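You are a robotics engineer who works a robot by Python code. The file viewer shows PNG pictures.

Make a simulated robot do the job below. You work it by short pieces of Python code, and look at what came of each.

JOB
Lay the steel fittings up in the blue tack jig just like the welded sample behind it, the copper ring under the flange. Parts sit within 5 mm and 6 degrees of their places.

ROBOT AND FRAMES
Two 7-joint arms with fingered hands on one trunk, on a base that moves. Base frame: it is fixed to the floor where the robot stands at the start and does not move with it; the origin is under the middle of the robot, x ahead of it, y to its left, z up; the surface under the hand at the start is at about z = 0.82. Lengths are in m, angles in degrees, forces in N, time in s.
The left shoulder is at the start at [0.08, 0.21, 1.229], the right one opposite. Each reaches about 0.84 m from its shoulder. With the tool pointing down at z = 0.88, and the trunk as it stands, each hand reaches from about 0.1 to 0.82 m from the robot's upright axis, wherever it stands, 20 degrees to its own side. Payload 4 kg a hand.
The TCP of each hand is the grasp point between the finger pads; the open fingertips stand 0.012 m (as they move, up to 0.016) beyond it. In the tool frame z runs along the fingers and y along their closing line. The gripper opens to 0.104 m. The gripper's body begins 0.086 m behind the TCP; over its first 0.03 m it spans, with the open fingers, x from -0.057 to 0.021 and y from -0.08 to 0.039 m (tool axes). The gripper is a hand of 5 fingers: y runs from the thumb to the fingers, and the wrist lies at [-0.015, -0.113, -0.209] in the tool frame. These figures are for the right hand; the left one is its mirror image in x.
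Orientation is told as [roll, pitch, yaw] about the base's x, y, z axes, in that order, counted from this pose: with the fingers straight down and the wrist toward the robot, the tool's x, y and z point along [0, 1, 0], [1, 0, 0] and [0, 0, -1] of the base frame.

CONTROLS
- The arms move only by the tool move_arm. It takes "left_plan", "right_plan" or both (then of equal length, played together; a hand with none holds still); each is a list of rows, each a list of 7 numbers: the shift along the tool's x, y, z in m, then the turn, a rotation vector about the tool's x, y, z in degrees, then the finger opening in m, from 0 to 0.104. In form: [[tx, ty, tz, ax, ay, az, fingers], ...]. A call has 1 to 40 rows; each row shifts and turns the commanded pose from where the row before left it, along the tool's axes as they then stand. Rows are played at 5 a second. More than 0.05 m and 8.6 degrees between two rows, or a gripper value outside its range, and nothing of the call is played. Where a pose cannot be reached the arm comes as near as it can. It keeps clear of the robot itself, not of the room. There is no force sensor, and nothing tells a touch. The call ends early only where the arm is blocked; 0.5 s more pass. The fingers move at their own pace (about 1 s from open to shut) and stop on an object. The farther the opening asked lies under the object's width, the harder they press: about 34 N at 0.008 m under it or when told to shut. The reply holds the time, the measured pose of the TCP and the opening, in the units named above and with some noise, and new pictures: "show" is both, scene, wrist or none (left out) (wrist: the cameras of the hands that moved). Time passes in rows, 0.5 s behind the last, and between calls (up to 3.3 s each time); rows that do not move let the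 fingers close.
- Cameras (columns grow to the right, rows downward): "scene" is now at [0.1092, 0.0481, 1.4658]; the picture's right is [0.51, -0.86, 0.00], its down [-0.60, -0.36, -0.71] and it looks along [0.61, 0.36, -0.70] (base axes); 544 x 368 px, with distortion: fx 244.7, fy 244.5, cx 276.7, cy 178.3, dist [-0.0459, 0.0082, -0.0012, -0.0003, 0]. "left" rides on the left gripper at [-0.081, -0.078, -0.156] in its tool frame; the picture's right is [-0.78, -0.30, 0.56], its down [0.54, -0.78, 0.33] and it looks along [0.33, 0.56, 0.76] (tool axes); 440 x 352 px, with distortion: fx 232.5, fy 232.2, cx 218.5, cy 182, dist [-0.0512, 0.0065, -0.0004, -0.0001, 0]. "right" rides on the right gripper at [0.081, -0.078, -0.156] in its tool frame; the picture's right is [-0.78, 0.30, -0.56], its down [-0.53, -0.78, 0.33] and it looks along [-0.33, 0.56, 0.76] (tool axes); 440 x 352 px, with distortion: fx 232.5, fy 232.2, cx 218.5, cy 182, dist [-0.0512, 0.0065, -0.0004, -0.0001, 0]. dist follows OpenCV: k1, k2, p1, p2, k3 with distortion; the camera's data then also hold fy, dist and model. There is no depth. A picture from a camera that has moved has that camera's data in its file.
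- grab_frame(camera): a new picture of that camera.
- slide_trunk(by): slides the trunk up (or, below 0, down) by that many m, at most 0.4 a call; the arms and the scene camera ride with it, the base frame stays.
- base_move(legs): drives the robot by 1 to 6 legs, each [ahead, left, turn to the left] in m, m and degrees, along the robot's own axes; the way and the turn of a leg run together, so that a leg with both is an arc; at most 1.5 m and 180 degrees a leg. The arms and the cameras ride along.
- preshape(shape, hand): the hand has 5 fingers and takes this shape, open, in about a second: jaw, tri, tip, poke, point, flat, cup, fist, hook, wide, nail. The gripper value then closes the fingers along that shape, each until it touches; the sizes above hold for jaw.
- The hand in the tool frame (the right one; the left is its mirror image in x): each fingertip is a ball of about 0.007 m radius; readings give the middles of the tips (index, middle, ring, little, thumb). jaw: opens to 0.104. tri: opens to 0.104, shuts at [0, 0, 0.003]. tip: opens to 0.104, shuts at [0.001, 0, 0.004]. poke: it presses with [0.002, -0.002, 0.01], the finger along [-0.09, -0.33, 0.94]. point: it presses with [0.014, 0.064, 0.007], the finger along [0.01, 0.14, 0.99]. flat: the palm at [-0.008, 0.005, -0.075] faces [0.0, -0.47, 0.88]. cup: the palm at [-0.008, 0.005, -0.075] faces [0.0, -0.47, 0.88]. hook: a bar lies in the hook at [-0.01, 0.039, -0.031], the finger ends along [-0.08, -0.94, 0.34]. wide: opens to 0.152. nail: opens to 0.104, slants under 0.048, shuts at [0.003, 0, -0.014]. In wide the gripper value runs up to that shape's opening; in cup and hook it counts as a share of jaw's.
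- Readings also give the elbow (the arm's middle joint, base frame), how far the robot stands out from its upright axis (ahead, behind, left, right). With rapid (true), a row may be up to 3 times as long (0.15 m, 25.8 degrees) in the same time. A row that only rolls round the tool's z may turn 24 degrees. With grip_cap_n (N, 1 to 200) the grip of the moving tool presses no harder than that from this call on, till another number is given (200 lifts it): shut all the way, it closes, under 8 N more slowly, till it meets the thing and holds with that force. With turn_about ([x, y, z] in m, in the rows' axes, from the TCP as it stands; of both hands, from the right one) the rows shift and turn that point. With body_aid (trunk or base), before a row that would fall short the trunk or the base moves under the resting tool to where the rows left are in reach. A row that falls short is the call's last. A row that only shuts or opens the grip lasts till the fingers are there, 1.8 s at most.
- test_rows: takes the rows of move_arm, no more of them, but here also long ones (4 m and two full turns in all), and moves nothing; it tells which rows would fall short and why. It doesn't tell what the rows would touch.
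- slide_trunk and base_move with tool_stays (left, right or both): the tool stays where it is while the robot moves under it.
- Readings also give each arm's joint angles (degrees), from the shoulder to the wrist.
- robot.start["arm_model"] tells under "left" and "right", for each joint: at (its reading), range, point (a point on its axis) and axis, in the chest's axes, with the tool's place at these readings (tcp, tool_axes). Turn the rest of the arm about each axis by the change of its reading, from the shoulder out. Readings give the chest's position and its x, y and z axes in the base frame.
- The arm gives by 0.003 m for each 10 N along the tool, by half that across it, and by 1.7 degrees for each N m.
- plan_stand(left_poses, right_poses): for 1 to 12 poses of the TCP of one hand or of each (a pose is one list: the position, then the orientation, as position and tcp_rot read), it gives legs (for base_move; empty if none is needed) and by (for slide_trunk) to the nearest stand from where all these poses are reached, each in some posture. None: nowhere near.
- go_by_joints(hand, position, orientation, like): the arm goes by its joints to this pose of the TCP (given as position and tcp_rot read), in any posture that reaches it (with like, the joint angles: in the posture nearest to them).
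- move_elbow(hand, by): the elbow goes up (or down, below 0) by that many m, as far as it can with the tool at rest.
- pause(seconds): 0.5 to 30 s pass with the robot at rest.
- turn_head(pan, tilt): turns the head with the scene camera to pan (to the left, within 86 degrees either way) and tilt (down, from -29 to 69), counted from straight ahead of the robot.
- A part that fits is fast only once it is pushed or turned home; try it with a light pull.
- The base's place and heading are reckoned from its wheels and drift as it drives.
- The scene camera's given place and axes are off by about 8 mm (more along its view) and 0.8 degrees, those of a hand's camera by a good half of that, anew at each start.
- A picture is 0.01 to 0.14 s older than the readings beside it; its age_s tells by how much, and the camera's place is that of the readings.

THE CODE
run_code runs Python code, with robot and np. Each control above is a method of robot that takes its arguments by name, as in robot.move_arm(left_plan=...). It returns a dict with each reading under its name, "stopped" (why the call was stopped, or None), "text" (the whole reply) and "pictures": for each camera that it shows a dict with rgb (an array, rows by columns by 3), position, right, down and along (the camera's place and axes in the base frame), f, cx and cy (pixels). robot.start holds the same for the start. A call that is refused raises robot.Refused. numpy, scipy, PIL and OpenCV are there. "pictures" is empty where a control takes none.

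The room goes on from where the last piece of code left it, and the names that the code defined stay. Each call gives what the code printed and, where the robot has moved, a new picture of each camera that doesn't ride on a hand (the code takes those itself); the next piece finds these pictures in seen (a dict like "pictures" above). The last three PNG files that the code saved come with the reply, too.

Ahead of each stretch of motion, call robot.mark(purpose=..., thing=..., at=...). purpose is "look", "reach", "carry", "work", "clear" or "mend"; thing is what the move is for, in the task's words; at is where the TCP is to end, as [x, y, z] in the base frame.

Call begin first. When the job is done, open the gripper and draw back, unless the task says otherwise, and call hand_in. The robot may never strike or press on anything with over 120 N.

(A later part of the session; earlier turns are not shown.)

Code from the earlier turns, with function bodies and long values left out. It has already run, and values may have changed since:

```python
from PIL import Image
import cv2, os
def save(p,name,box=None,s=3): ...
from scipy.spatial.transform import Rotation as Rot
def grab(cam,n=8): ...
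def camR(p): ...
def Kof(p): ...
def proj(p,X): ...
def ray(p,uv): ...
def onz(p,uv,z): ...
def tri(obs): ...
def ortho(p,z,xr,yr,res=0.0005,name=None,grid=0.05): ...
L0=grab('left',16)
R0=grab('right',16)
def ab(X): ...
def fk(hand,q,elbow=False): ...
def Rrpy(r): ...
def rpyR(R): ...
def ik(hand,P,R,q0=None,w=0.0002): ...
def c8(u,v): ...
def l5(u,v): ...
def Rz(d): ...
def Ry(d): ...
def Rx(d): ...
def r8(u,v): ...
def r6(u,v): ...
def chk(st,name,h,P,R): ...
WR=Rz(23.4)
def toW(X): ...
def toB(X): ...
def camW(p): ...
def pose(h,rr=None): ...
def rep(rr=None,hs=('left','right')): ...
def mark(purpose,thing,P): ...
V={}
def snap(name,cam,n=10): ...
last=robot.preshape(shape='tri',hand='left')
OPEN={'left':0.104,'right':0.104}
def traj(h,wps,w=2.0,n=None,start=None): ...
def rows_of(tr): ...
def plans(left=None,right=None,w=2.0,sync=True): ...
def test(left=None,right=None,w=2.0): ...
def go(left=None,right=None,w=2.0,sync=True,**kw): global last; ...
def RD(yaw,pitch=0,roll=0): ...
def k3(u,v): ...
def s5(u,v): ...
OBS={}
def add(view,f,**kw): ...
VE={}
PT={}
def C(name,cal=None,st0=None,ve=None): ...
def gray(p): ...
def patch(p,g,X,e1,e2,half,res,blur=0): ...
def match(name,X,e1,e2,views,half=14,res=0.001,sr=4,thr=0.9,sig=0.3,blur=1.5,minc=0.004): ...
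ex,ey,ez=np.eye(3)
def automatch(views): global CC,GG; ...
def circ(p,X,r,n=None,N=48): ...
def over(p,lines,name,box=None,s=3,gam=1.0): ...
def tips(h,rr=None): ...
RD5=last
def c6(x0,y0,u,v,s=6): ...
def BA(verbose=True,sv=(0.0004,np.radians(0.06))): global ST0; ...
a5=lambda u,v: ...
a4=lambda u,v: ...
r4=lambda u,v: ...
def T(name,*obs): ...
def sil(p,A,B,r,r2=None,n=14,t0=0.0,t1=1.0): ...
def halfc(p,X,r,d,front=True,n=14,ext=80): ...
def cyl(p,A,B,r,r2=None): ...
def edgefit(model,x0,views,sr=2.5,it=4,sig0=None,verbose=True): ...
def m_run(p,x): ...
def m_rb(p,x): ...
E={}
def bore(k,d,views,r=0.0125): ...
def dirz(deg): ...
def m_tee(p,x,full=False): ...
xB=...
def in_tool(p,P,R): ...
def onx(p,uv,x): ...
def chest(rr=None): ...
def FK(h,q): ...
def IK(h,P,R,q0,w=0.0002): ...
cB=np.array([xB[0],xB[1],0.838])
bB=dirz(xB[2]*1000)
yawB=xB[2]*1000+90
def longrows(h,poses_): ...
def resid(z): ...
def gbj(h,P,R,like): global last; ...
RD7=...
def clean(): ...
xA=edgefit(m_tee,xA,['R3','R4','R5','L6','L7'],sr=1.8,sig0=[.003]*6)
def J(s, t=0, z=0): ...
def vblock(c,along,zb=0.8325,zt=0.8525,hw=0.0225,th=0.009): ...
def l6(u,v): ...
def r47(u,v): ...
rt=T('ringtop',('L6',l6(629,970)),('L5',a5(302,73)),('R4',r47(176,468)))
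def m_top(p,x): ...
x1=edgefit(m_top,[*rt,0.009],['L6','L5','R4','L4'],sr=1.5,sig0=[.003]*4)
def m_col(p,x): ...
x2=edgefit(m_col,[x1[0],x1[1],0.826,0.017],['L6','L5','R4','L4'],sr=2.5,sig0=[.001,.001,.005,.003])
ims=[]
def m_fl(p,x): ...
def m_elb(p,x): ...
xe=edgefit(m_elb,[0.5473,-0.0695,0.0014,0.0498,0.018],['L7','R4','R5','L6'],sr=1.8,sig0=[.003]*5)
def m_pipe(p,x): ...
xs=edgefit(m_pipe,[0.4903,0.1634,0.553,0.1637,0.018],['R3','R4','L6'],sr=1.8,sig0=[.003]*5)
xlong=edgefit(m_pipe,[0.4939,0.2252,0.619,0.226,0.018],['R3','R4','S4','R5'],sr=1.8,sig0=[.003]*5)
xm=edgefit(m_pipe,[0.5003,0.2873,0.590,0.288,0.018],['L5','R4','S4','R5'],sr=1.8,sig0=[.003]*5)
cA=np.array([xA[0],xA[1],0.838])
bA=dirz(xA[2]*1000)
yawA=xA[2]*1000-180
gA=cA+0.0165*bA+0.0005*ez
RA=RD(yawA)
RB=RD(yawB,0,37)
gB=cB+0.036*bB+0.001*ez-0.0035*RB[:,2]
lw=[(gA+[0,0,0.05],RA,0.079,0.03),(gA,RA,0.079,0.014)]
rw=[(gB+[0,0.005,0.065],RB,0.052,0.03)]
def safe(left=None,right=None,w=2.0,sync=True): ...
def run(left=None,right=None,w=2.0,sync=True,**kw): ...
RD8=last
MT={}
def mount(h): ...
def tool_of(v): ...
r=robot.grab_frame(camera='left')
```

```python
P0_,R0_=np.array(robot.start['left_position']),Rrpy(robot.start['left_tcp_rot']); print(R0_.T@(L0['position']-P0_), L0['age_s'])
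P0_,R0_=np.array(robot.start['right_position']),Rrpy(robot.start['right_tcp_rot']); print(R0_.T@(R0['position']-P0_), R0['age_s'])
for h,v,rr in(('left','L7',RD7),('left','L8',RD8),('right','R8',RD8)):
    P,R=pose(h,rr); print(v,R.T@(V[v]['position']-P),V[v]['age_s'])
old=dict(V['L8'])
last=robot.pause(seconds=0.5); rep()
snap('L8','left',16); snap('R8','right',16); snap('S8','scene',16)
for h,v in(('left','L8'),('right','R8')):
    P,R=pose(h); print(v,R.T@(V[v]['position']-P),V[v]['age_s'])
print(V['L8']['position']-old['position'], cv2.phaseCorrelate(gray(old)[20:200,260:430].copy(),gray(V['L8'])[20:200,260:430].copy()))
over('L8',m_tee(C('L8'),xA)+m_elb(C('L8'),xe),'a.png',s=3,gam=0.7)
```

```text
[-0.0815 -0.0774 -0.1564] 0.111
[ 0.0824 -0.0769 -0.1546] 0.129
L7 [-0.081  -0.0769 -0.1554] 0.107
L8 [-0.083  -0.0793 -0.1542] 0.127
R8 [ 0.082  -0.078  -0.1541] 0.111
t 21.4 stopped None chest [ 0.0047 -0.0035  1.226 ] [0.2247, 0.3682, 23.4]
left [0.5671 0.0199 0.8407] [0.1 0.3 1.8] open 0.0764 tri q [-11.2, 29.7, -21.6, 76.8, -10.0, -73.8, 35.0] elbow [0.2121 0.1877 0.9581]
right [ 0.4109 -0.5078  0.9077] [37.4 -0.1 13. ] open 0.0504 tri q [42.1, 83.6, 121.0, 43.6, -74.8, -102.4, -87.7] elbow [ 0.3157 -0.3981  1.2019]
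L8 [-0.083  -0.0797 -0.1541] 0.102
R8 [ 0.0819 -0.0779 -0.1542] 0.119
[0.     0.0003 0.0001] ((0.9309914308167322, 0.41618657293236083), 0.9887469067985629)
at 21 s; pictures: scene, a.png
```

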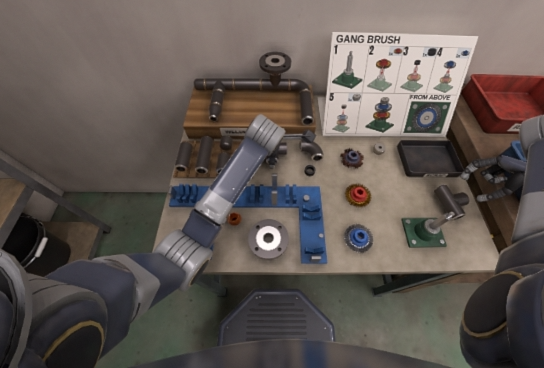

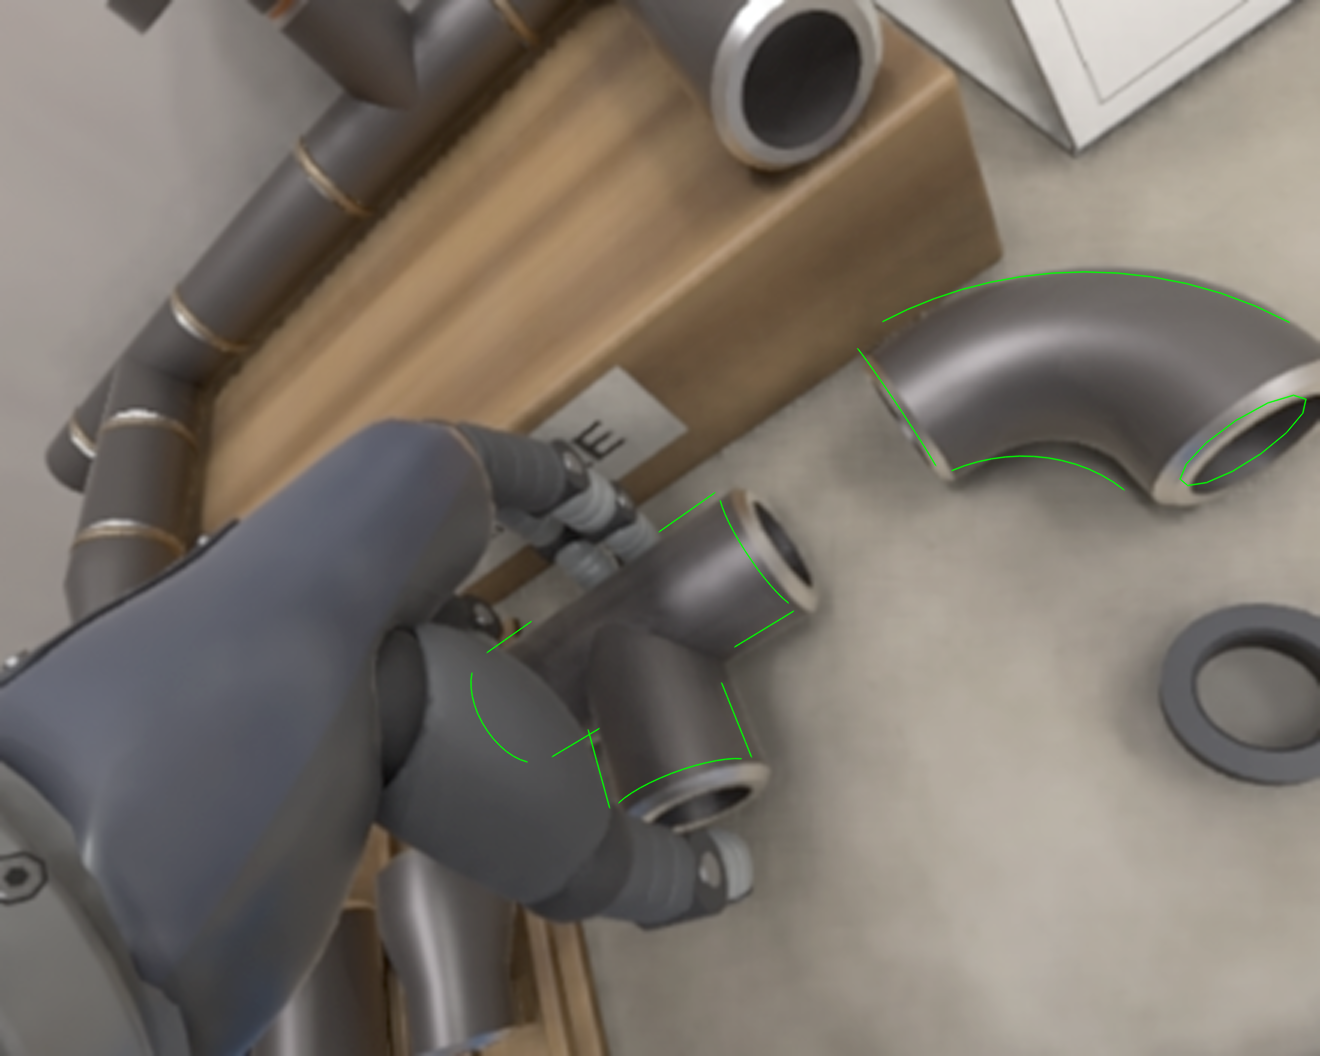

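```python
# black ring, sample bore, poster corner, elbow bore as fixed marks
def m_br(p,x): return [circ(p,x[:3],x[3],ez,N=24)]
br=edgefit(lambda p,x:[halfc(p,x[:3],-x[3],ez,ext=80,n=16),circ(p,x[:3],x[4],ez,N=20)],[0.511,-0.089,0.832,0.016,0.011],['L7','R4','R3','L6','R5'],sr=2,sig0=[.003]*5)
sp_=edgefit(lambda p,x:[circ(p,x[:3],x[3],ex,N=24)],[*E['spipe'],0.0122],['L7','L6','R4','R5','L4'],sr=1.5,sig0=[.003]*4)
eb=edgefit(lambda p,x:[circ(p,x[:3],x[3],dirz(1),N=24)],[*E['elb'],0.012],['L7','L6','R4','R5','L4','L5'],sr=1.5,sig0=[.003]*4)
def moved(p,x,about=None):
    q=dict(p); Q=Rot.from_rotvec(x[3:6]).as_matrix(); c=p['position'] if about is None else about
    q['position']=c+Q@(p['position']-c)+x[:3]
    for k in('right','down','along'): q[k]=Q@p[k]
    return q
def pnp(v,model,sr=4,it=5,sig=(0.003,0.003),x0=None):
    """camera pose correction from known outlines; returns corrected camera"""
    p0=C(v,ve={}); 
    def m(p,x):
        Q=Rot.from_rotvec(x[3:6]).as_matrix(); c=p0['position']
        return [c+(L-c-x[:3])@Q for L in model(p0)]
    x=edgefit(m,np.zeros(6) if x0 is None else x0,[v] if v not in VE else [v],sr=sr,it=2,sig0=[sig[0]]*3+[sig[1]]*3,verbose=False)
    xx=edgefit(m,x,[v],sr=1.5,it=it,sig0=[sig[0]]*3+[sig[1]]*3,verbose=False)
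    print(v,'shift mm',np.round(xx[:3]*1e3,1),'turn',np.round(np.degrees(xx[3:]),2)); return xx
def marks8(p): return [circ(p,br[:3],br[4],ez,N=20),halfc(p,br[:3],-br[3],ez,ext=80,n=16),circ(p,sp_[:3],sp_[3],ex,N=24),circ(p,eb[:3],eb[3],dirz(1),N=24),circ(p,cA+0.05*bA,0.012,bA,N=24),circ(p,cA+0.0475*np.cross(ez,bA),0.012,np.cross(ez,bA),N=24)]
x8=pnp('L8',marks8); VE['L8']=x8
over('L8',marks8(C('L8'))+[[PT['pBL']]]+m_tee(C('L8'),xA),'a.png',s=3,gam=0.7)
P,R=pose('left'); print('from reading',P+R@np.array([-0.0813,-0.077,-0.156])-V['L8']['position'])
```

```text
[ 0.5114 -0.0918  0.8321  0.0129  0.0129] mad 0.49
[ 0.6387 -0.0881  0.9013  0.0125] mad 0.22
[ 0.5483 -0.1197  0.838   0.0121] mad 0.19
L8 shift mm [1.8 0.9 1.2] turn [0.42 0.04 0.14]
from reading [0.0026 0.0018 0.0019]
at 21 s; pictures: a.png
```

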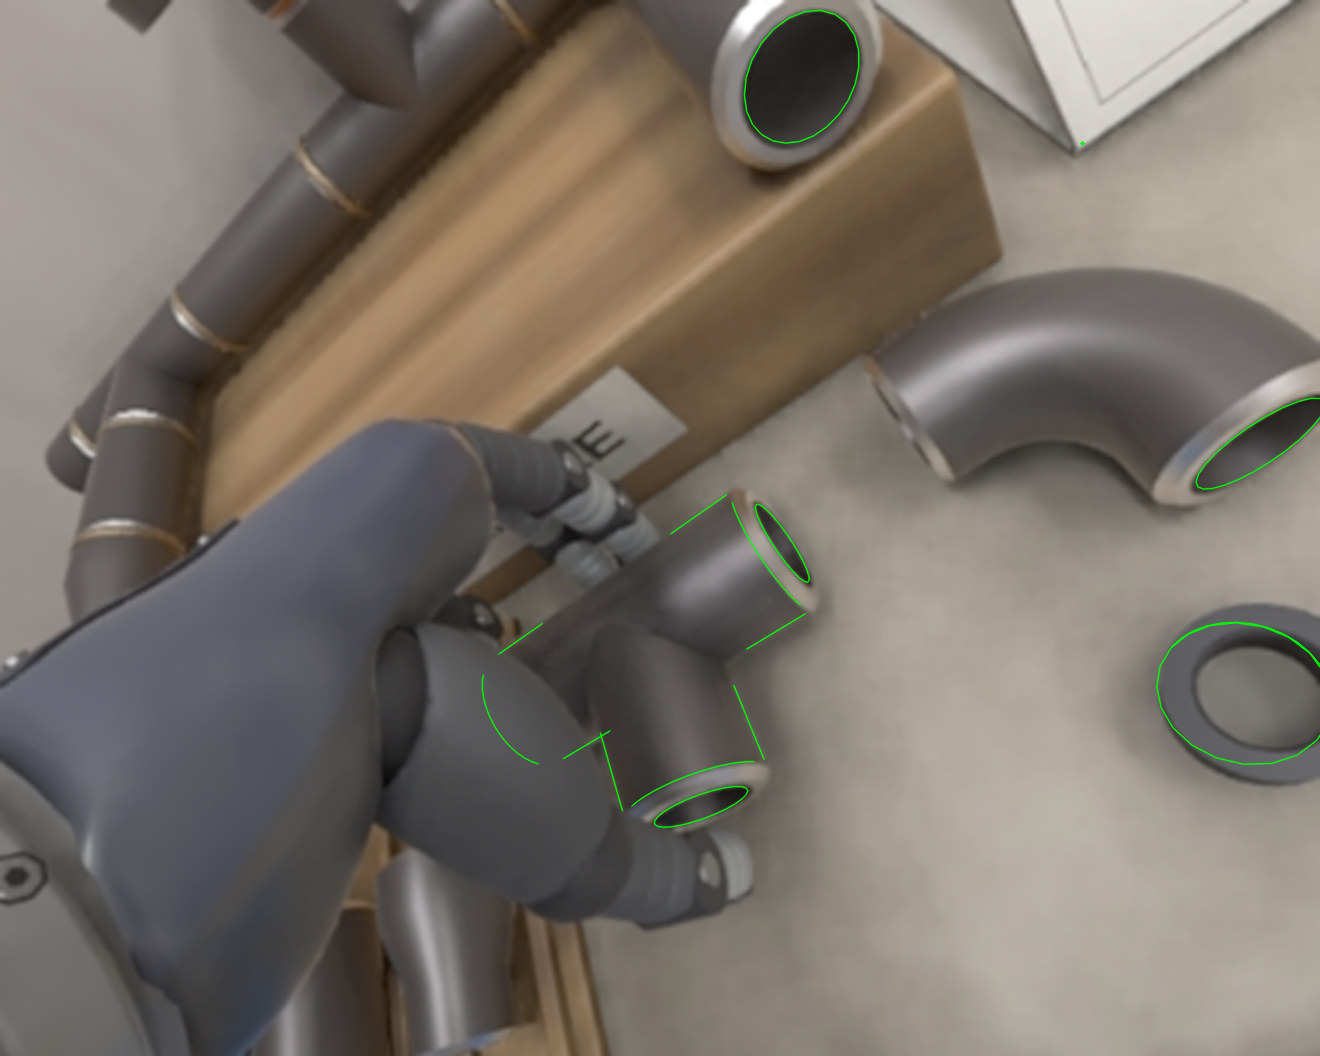

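```python
TP={'L0':(toW(robot.start['left_position']),WR.T@Rrpy(robot.start['left_tcp_rot'])),'R0':(toW(robot.start['right_position']),WR.T@Rrpy(robot.start['right_tcp_rot'])),
'R3':(toW([0.7507,0.6434,1.1095]),WR.T@Rrpy([-0.2,0.1,23.4])),'R2':(toW([0.7507,0.6434,1.1097]),WR.T@Rrpy([-0.1,0.1,23.5])),
'L4':(np.array([0.299,0.3599,1.0003]),Rrpy([0.1,0.1,-70.1])),'R4':(np.array([0.4388,-0.1522,1.0503]),Rrpy([25.1,0.3,12.1])),
'L5':pose('left',RD5),'R5':pose('right',RD5),'L6':(np.array([0.374,0.1825,1.0144]),Rrpy([-11,-23.1,-23.7])),'L7':pose('left',RD7),'L8':pose('left'),'R8':pose('right')}
for v in sorted(TP):
    P,R=TP[v]; h=V[v]['cam']; d=V[v]['position']-P-R@mount(h)
    print(v,'tool',np.round(R.T@d*1e3,1),'base',np.round(d*1e3,1),'rot',np.round(Rot.from_matrix(R.T@camR(V[v])@MT[h][1].T).as_rotvec(degrees=True),2),'VE',np.round(VE.get(v,np.zeros(6))[:3]*1e3,1))
print(last['text'])
```

```text
L0 tool [-0.5  0.6 -0.4] base [ 0.4 -0.7  0.4] rot [ 0.08 -0.08  0.21] VE [ 0.2 -0.   0.1]
L4 tool [ 0.6  1.5 -0. ] base [ 1.1 -1.2  0. ] rot [-0.09 -0.16  0.11] VE [-0.2 -0.1  0.1]
L5 tool [-0.3  1.5 -0.1] base [-0.2 -1.5  0.1] rot [0. 0. 0.] VE [-0.2 -0.2 -0. ]
L6 tool [-1.5  1.5 -0.5] base [ 0.4 -1.7  1.3] rot [ 0.07 -0.    0.21] VE [ 0.4  0.4 -0.2]
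L7 tool [0.  1.1 0.6] base [ 1.1  0.1 -0.6] rot [0.12 0.08 0.23] VE [-0.  -0.2  0.3]
L8 tool [-2.  -1.7  1.9] base [-1.6 -2.  -1.9] rot [-0.03 -0.03  0.22] VE [1.8 0.9 1.2]
R0 tool [1.4 1.1 1.4] base [ 1.6  0.9 -1.4] rot [ 0.09  0.06 -0.05] VE [-0.2  0.   0.1]
R2 tool [0.1 0.6 0.9] base [ 0.6  0.1 -0.9] rot [0.11 0.02 0.05] VE [-0.   0.3 -0. ]
R3 tool [-0.3  0.5  0.8] base [ 0.5 -0.3 -0.8] rot [ 0.13  0.1  -0.04] VE [-0.1 -0.1  0. ]
R4 tool [ 1.1  0.8 -0.1] base [0.5 1.1 0.6] rot [0.07 0.05 0.01] VE [ 0.3  0.2 -0.8]
R5 tool [-0.7  0.7  2.3] base [ 0.6  0.9 -2.2] rot [0. 0. 0.] VE [-0.1 -0.3  0.5]
R8 tool [0.9 0.1 1.8] base [-0.3  1.8 -0.9] rot [ 0.13 -0.22 -0.02] VE [0. 0. 0.]
t: 21.4
left_position: [0.7372, 0.6117, 0.8407]
left_tcp_rot: [0.1, 0.3, 25.2]
left_opening: 0.0764
left_shape: tri
left_fingertips: [[-0.0097, 0.0454, 0.0045], [0.0077, 0.0457, 0.0045], [0.0237, -0.007, -0.0554], [0.0361, -0.0075, -0.0613], [0.0001, -0.0471, 0.0023]]
left_joint angles: [-11.2, 29.7, -21.6, 76.8, -10.0, -73.8, 35.0]
left_elbow: [0.3448, 0.6247, 0.9581]
right_position: [0.8035, 0.0654, 0.9077]
right_tcp_rot: [37.4, -0.1, 36.4]
right_opening: 0.0504
right_shape: tri
right_fingertips: [[0.0082, 0.0333, 0.0039], [-0.0085, 0.033, 0.0036], [-0.0246, -0.0068, -0.0554], [-0.0378, -0.0091, -0.0606], [-0.0007, -0.0335, 0.0027]]
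right_joint angles: [42.1, 83.6, 121.0, 43.6, -74.8, -102.4, -87.7]
right_elbow: [0.6726, 0.1282, 1.2019]
trunk travel left (down, up): [-0.604, 0.236]
robot x, y, heading: [0.2247, 0.3682, 23.4]
stands out: [0.637, 0.27, 0.284, 0.721]
chest position: [0.2304, 0.3668, 1.226]
chest axes: [[0.9173, 0.3981, -0.0024], [-0.3981, 0.9174, 0.0014], [0.0028, -0.0004, 1.0]]
head pan, tilt: [0.1, 58.1]
at 21 s; pictures: none, as the robot has not moved
```

```python
TM={}
for h,v in(('left','L5'),('right','R5')):
    P,R=pose(h,RD5); p=C(v,ve={}); TM[h]=(R.T@(p['position']-P),R.T@camR(p)); print(TM[h][0])
def tcam(v,h=None,PR=None):
    """camera placed by the TCP reading and the calibrated mount"""
    h=V[v]['cam']; P,R=PR or TP[v]; q=dict(V[v]); Q=R@TM[h][1]; q.update(position=P+R@TM[h][0],right=Q[:,0],down=Q[:,1],along=Q[:,2]); return q
def hsnap(name,h,n=10):
    p=camW(grab(h,n)); p['stand']=1; V[name]=p; TP[name]=pose(h); 
    q=tcam(name); p0=C(name,ve={}); VE[name]=np.r_[q['position']-p0['position'],Rot.from_matrix(camR(q)@camR(p0).T).as_rotvec()]; return q
hsnap('R8','right'); hsnap('L8','left')
def m_tee2(p,x): return m_tee(p,[x[0],x[1],x[2],0.0475,0.05,0.0182])
xB2=edgefit(m_tee2,xB[:3],['R8'],sr=2.5,sig0=[.003]*3); xA2=edgefit(m_tee2,xA[:3],['L8'],sr=2.5,sig0=[.003]*3)
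cB=np.array([(xB2[0]+xB[0])/2,(xB2[1]+xB[1])/2,0.838]); yawB=(xB2[2]+xB[2])*500+90; bB=dirz(yawB-90)
RB=RD(yawB,0,37); gB=cB+0.036*bB+0.001*ez-0.0035*RB[:,2]; print(gB,yawB)
def grip(**ops):
    global last
    last=robot.move_arm(**{h+'_plan':[[0,0,0,0,0,0,o]] for h,o in ops.items()}); OPEN.update(ops); rep(hs=list(ops))
    for h in ops: print(np.array(last[h+'_fingertips'])[[0,1,4]])
mark('reach','steel fittings: the two tees',gB)
rw=[(gB+[0,0,0.025],RB,0.05,0.02),(gB,RB,0.05,0.012)]
assert safe(None,rw)
pl,N=plans(None,rw); pl['left_plan']=[[0,0,0,0,0,0,o] for o in np.linspace(0.074,0.052,N)]
last=robot.move_arm(**pl); OPEN.update(left=0.052,right=0.05); rep(); print(last['left_fingertips'],pose('right')[0]-gB)
hsnap('L9','left'); hsnap('R9','right')
over('L9',m_tee2(C('L9'),xA),'a.png',(130,120,330,330),5,0.7); over('R9',m_tee2(C('R9'),xB2),'b.png',(110,120,330,340),5,0.7)
```

```text
[-0.0818 -0.0743 -0.1525]
[ 0.0853 -0.081  -0.1593]
[ 0.4008 -0.4798 -0.0766] mad 0.17
[0.5839 0.0196 0.1822] mad 0.15
[ 0.4103 -0.5163  0.8418] 13.427074106804724
t 24.0 stopped None chest [0.0045 0.0003 1.2309] [0.2248, 0.3683, 23.4]
left [0.5666 0.0207 0.8396] [0.  0.  1.7] open 0.0567 tri q [-11.5, 29.6, -21.7, 75.9, -10.3, -72.9, 35.4] elbow [0.211  0.1911 0.9582]
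right [ 0.4128 -0.5187  0.8466] [32.3  2.2 13.7] open 0.0503 tri q [45.0, 75.8, 119.8, 33.7, -73.0, -93.7, -87.9] elbow [ 0.3044 -0.4051  1.1641]
[[-0.0073, 0.038, 0.0036], [0.009, 0.0379, 0.0035], [0.0251, -0.0048, -0.0654], [0.0365, -0.0057, -0.0712], [0.0011, -0.0328, 0.0029]] [ 0.0025 -0.0024  0.0048]
at 24 s; pictures: scene, a.png, b.png
```

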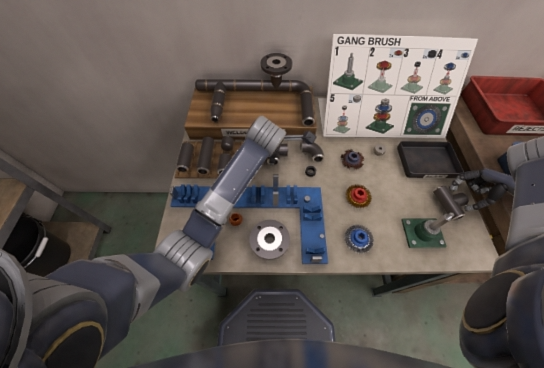

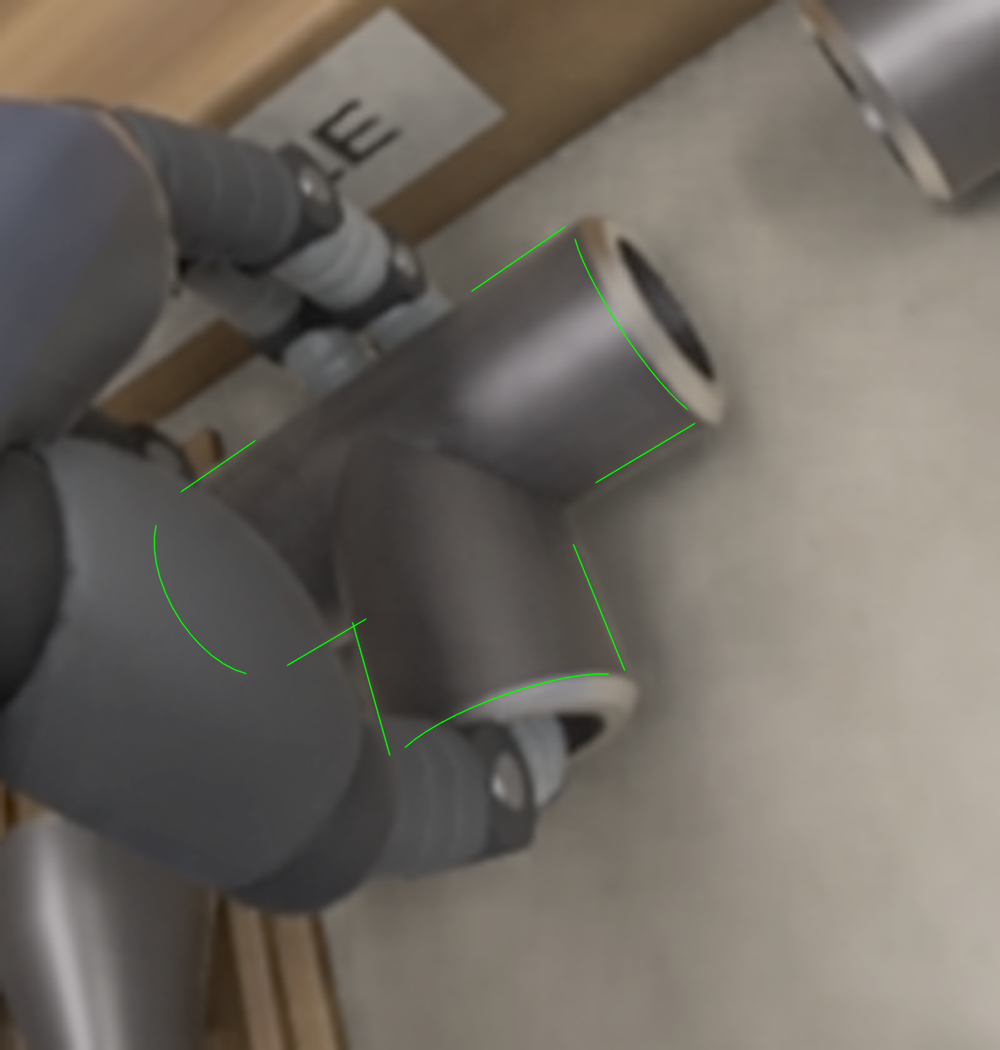

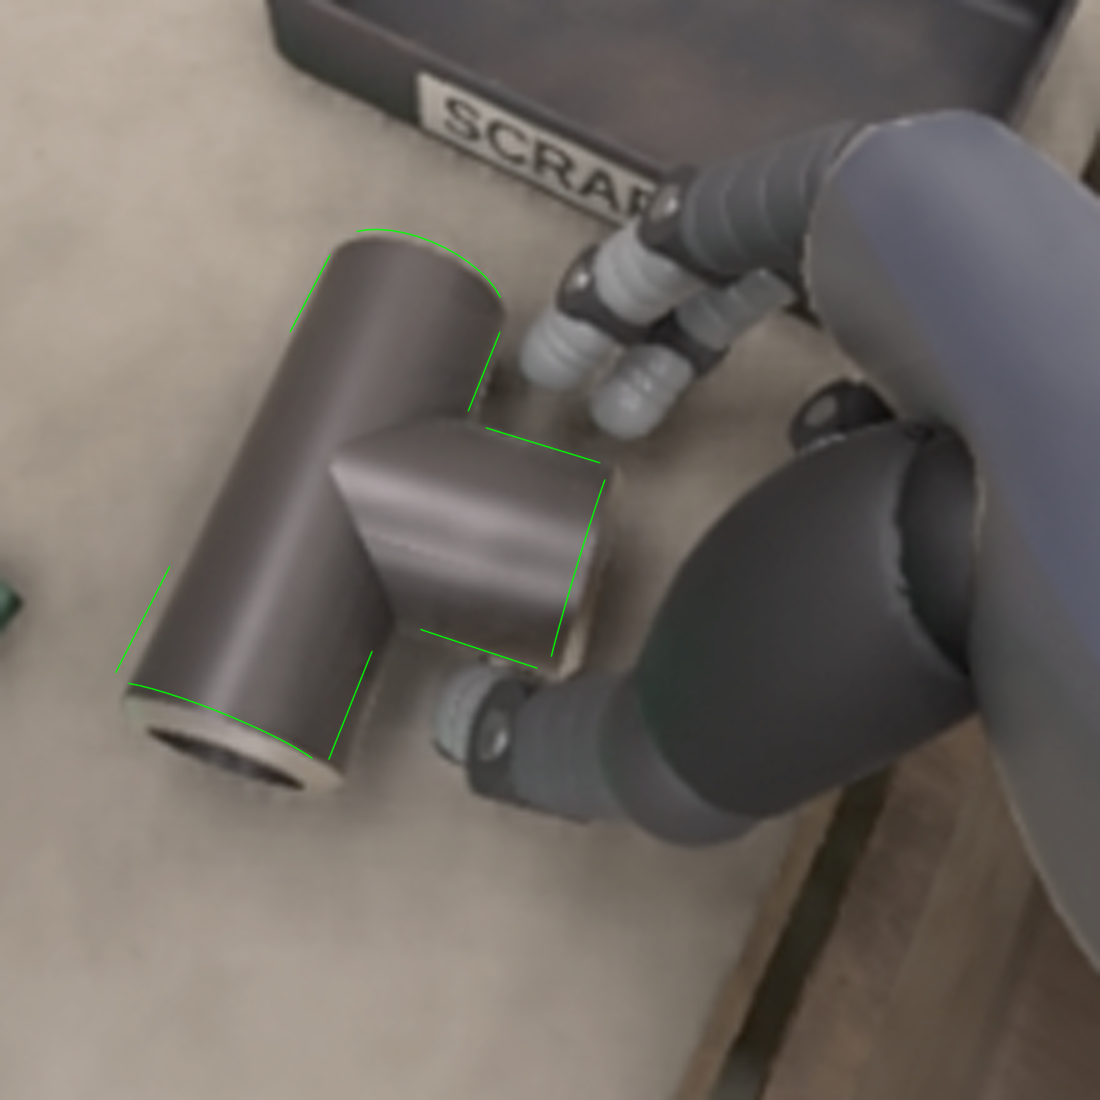

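```python
snap('S9','scene',16)
Image.fromarray(np.hstack([over(v,[],None,(420,90,544,290),5,0.6) for v in('S8','S9')])).save('a.png')
save((255*(V['R9']['rgb']/255.)**0.6).astype(np.uint8),'b.png',s=2.5)
Image.fromarray(np.hstack([over('S2',[],None,(420,90,544,290),5,0.6),over('R0',[],None,(170,60,294,260),5,0.6)])).save('c.png')
print(last['text'])
```

```text
t: 24.0
left_position: [0.7365, 0.6122, 0.8396]
left_tcp_rot: [0.0, 0.0, 25.1]
left_opening: 0.0567
left_shape: tri
left_fingertips: [[-0.0073, 0.038, 0.0036], [0.009, 0.0379, 0.0035], [0.0251, -0.0048, -0.0654], [0.0365, -0.0057, -0.0712], [0.0011, -0.0328, 0.0029]]
left_joint angles: [-11.5, 29.6, -21.7, 75.9, -10.3, -72.9, 35.4]
left_elbow: [0.3424, 0.6274, 0.9582]
right_position: [0.8096, 0.0561, 0.8466]
right_tcp_rot: [32.3, 2.2, 37.1]
right_opening: 0.0503
right_shape: tri
right_fingertips: [[0.0091, 0.0332, 0.0053], [-0.0085, 0.033, 0.0036], [-0.0246, -0.0068, -0.0554], [-0.0378, -0.0091, -0.0606], [-0.0007, -0.0335, 0.0027]]
right_joint angles: [45.0, 75.8, 119.8, 33.7, -73.0, -93.7, -87.9]
right_elbow: [0.6649, 0.1173, 1.1641]
left joints allow a turn about the tool's z of: [120.0, -90.0]
right joints allow a turn about the tool's z of: [150.0, -10.0]
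trunk travel left (down, up): [-0.604, 0.236]
robot x, y, heading: [0.2248, 0.3683, 23.4]
stands out: [0.634, 0.27, 0.289, 0.715]
chest position: [0.2287, 0.3703, 1.2309]
chest axes: [[0.9173, 0.3983, -0.0019], [-0.3983, 0.9173, -0.0021], [0.0009, 0.0027, 1.0]]
head pan, tilt: [0.1, 58.1]
at 24 s; pictures: a.png, b.png, c.png
```

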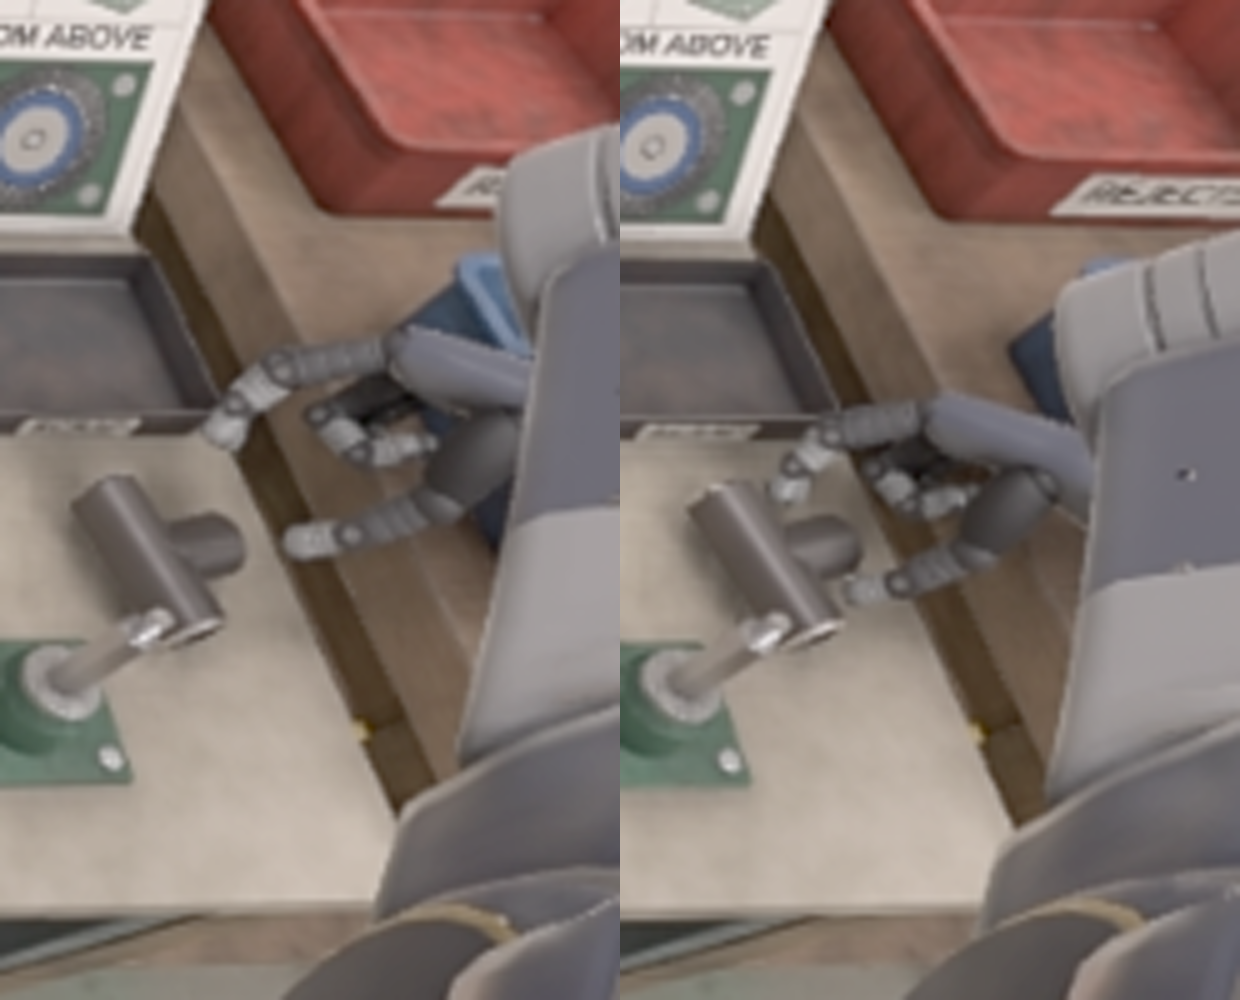

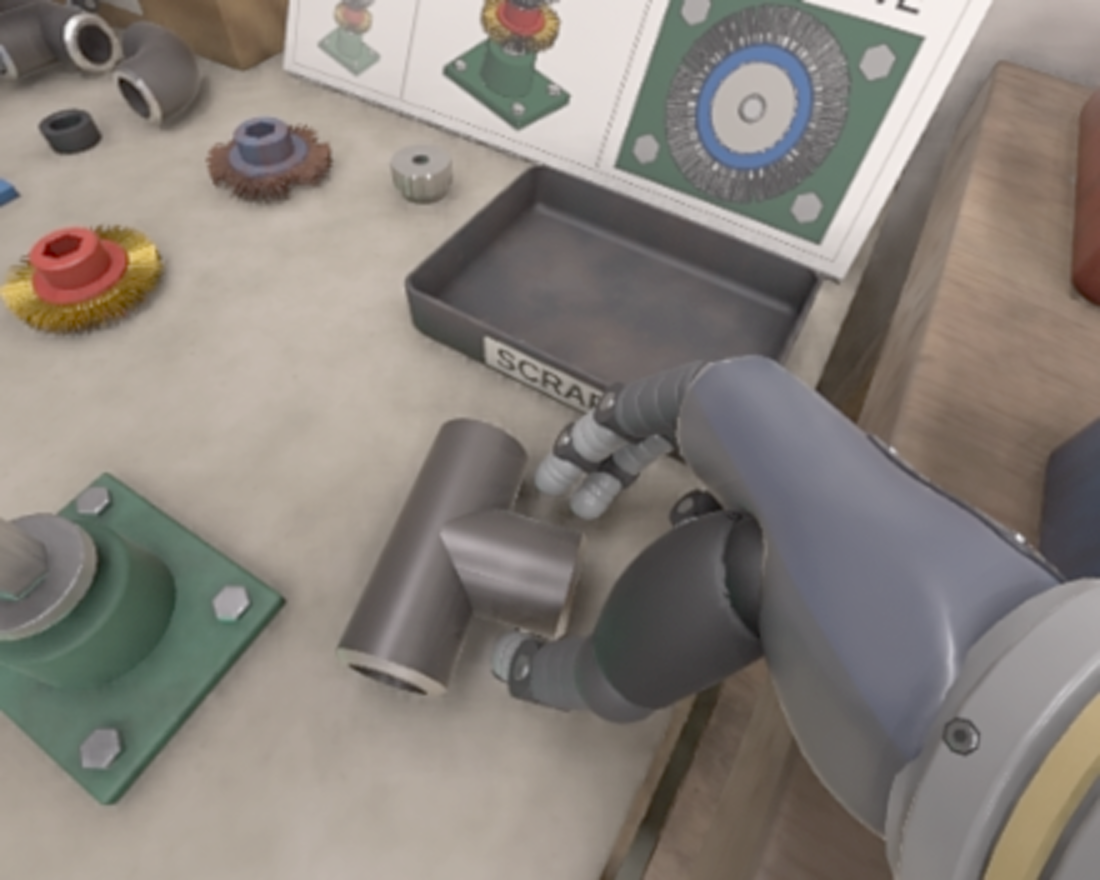

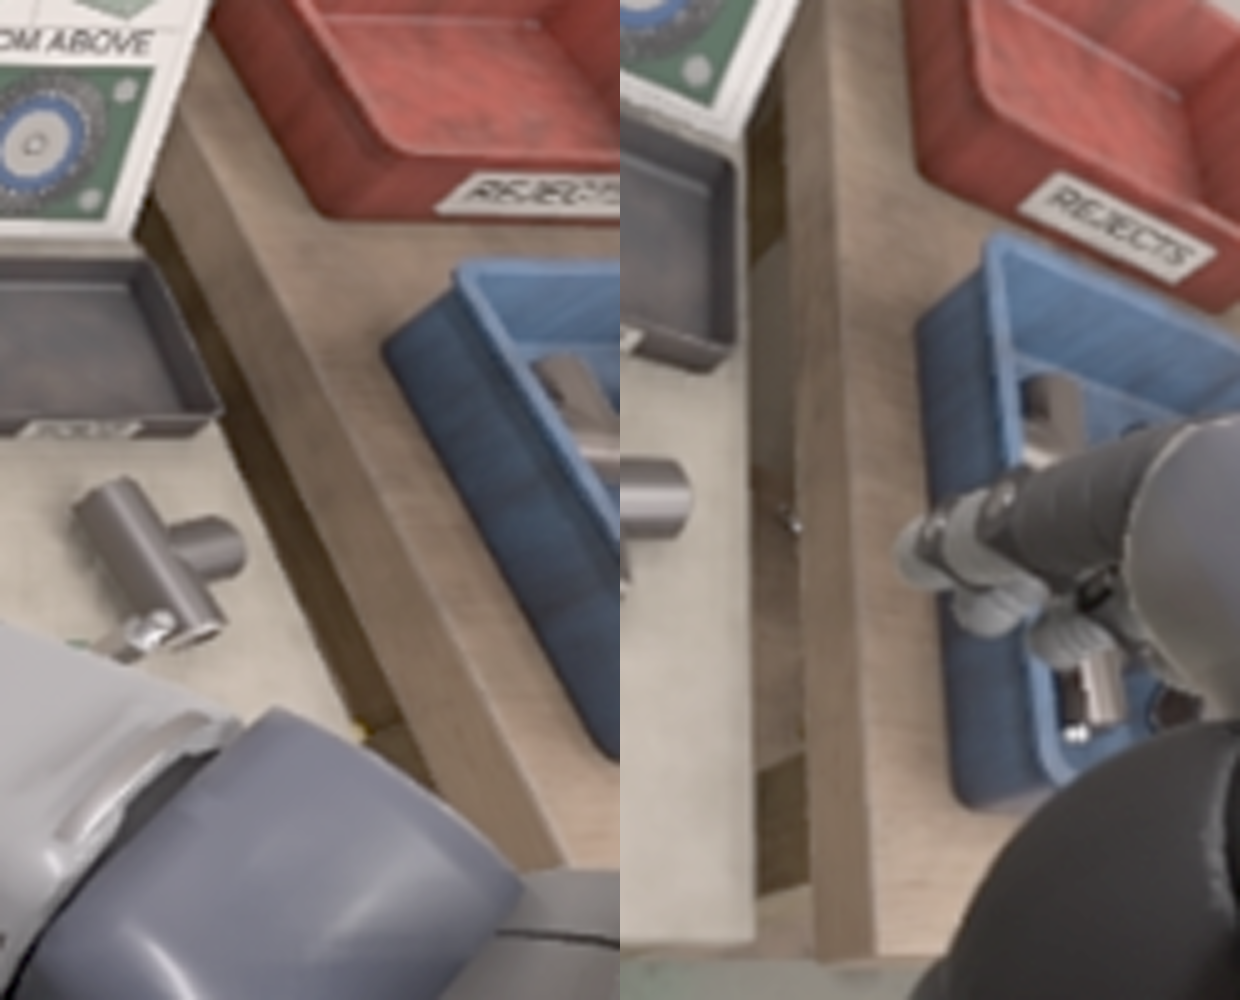

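```python
sa=lambda u,v:c6(420,90,u,v,5); ra=lambda u,v:c6(170,60,u-620,v,5)
T('bin rim far',('S2',sa(460,265)),('R0',ra(990,238)),('S1',((893-60)/2.5,0)) ) if False else None
rimF=T('bin rim far',('S2',sa(460,265)),('R0',ra(990,238)))
botF=T('bin bottom far',('S2',sa(383,348)),('R0',ra(917,325)),('R9',((1047+.5)/2.5-.5,(462+.5)/2.5-.5)))
botN=T('bin bottom near',('S2',sa(612,755)),('R0',ra(965,805)))
print('rim near',onz(C('R0'),ra(1055,782),rimF[2]))
P,R=pose('right')
for n,t in dict(wrist=(-0.015,-0.113,-0.209),flange=(-0.015,-0.06,-0.14),heel=(-0.057,-0.04,-0.115)).items(): print(n,P+R@t)
```

```text
bin rim far [ 0.528  -0.6347  0.9486] 0.4
bin bottom far [ 0.5297 -0.6517  0.8704] 2.3
bin bottom near [ 0.2763 -0.65    0.8779] 0.6
rim near [ 0.2683 -0.6374  0.9486]
wrist [ 0.3389 -0.6648  1.0195]
flange [ 0.3794 -0.6169  0.9591]
heel [ 0.4025 -0.6341  0.9148]
at 24 s; pictures: none, as the robot has not moved
```

```python
ims=[ortho(C(v),0.875,(0.2,0.65),(-0.78,-0.55),0.0005,'t%d.png'%i,0.05) for i,v in enumerate(['S2','S9','R9'])]
Image.fromarray((255*(np.hstack([np.array(Image.open('t%d.png'%i)) for i in range(3)])/255.)**0.6).astype(np.uint8)).save('a.png')
for i in range(3): os.remove('t%d.png'%i)
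```

```text
at 24 s; pictures: a.png
```

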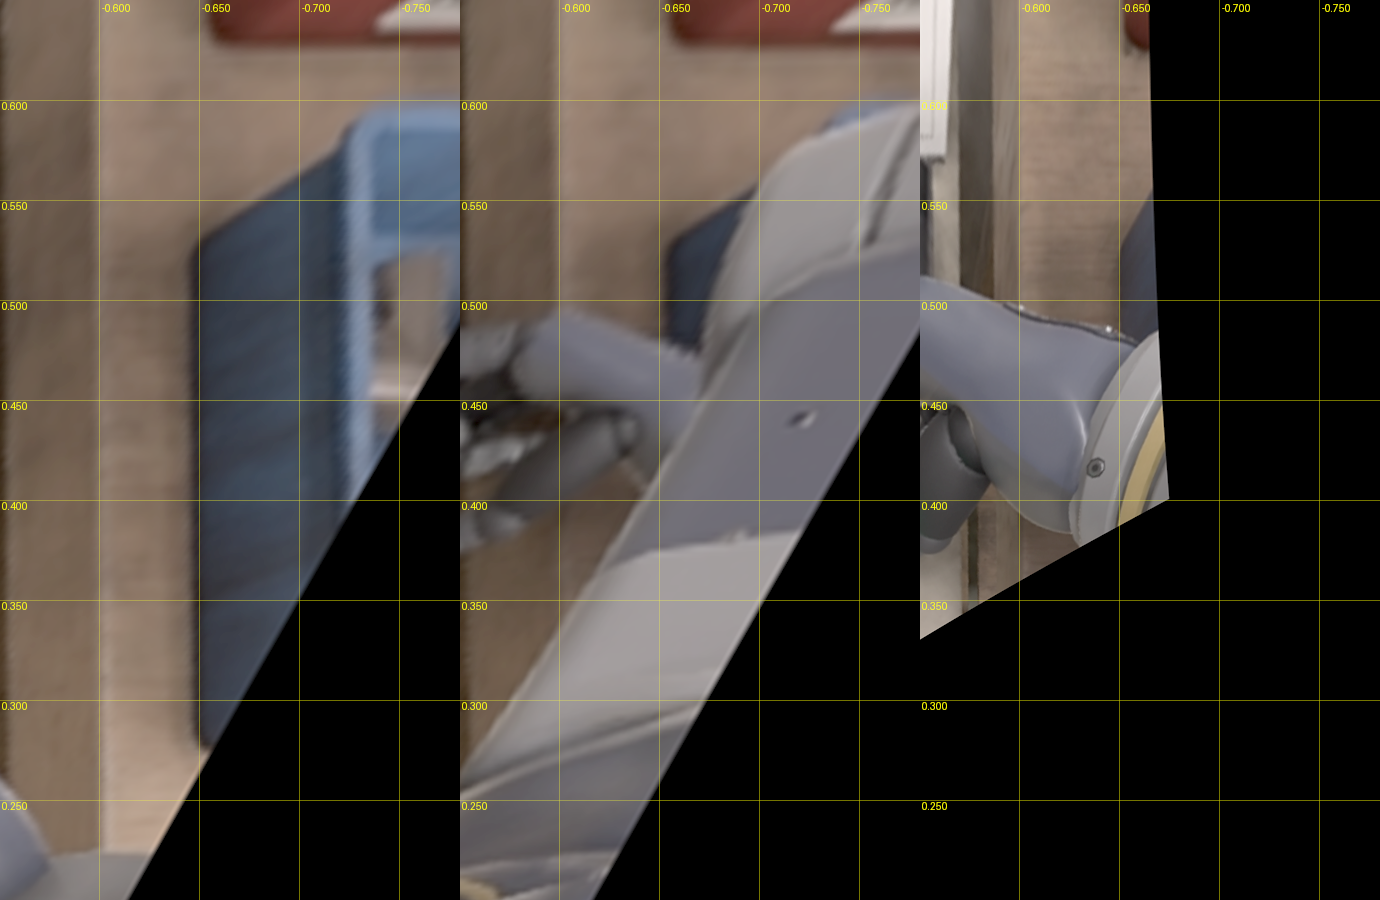

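```python
RB2=Rot.from_rotvec(bB*np.radians(-7)).as_matrix()@RD(yawB,0,26.5); gB2=cB+0.036*bB+0.0015*ez-0.0035*RB2[:,2]
print(gB2,rpyR(RB2))
mark('mend','steel fitting: tee for the flange (take the hand off the bin rim)',gB2)
rows=rows_of(traj('right',[(gB2,RB2,0.05,0.02)],w=1.5,start=(gB,RB)))
t=robot.test_rows(right_plan=rows)['text']; print(t)
if 'every row' in t:
    last=robot.move_arm(right_plan=rows); rep(); print(pose('right')[0]-gB2)
    hsnap('R10','right'); snap('S10','scene')
    xB3=edgefit(m_tee2,xB2,['R10'],sr=2.5,sig0=[.003]*3)
    over('R10',m_tee2(C('R10'),xB3),'b.png',(110,120,330,340),5,0.7)
    over('S10',[],'a.png',(420,90,544,290),5,0.6)
```

```text
[ 0.4106 -0.5157  0.8426] [26.5     7.     13.4271]
every row is in reach
right fingertips at the last pose, as now bent (base frame): [[0.826, 0.085, 0.838], [0.836, 0.072, 0.831], [0.833, 0.019, 0.881], [0.84, 0.007, 0.881], [0.779, 0.039, 0.843]]
t 25.3 stopped None chest [ 0.0042 -0.0041  1.2293] [0.2247, 0.3681, 23.3]
left [0.5664 0.0156 0.8389] [0.2 0.  1.6] open 0.056 tri q [-11.6, 29.7, -21.7, 76.2, -10.3, -73.3, 35.5] elbow [0.2137 0.1921 0.9581]
right [ 0.4097 -0.5156  0.8423] [26.4  6.7 13.6] open 0.0503 tri q [37.2, 79.3, 119.1, 46.0, -74.7, -89.4, -93.4] elbow [ 0.3289 -0.3793  1.1855]
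[-0.0009  0.     -0.0003]
[ 0.401  -0.4803 -0.075 ] mad 0.16
at 25 s; pictures: scene, b.png, a.png
```

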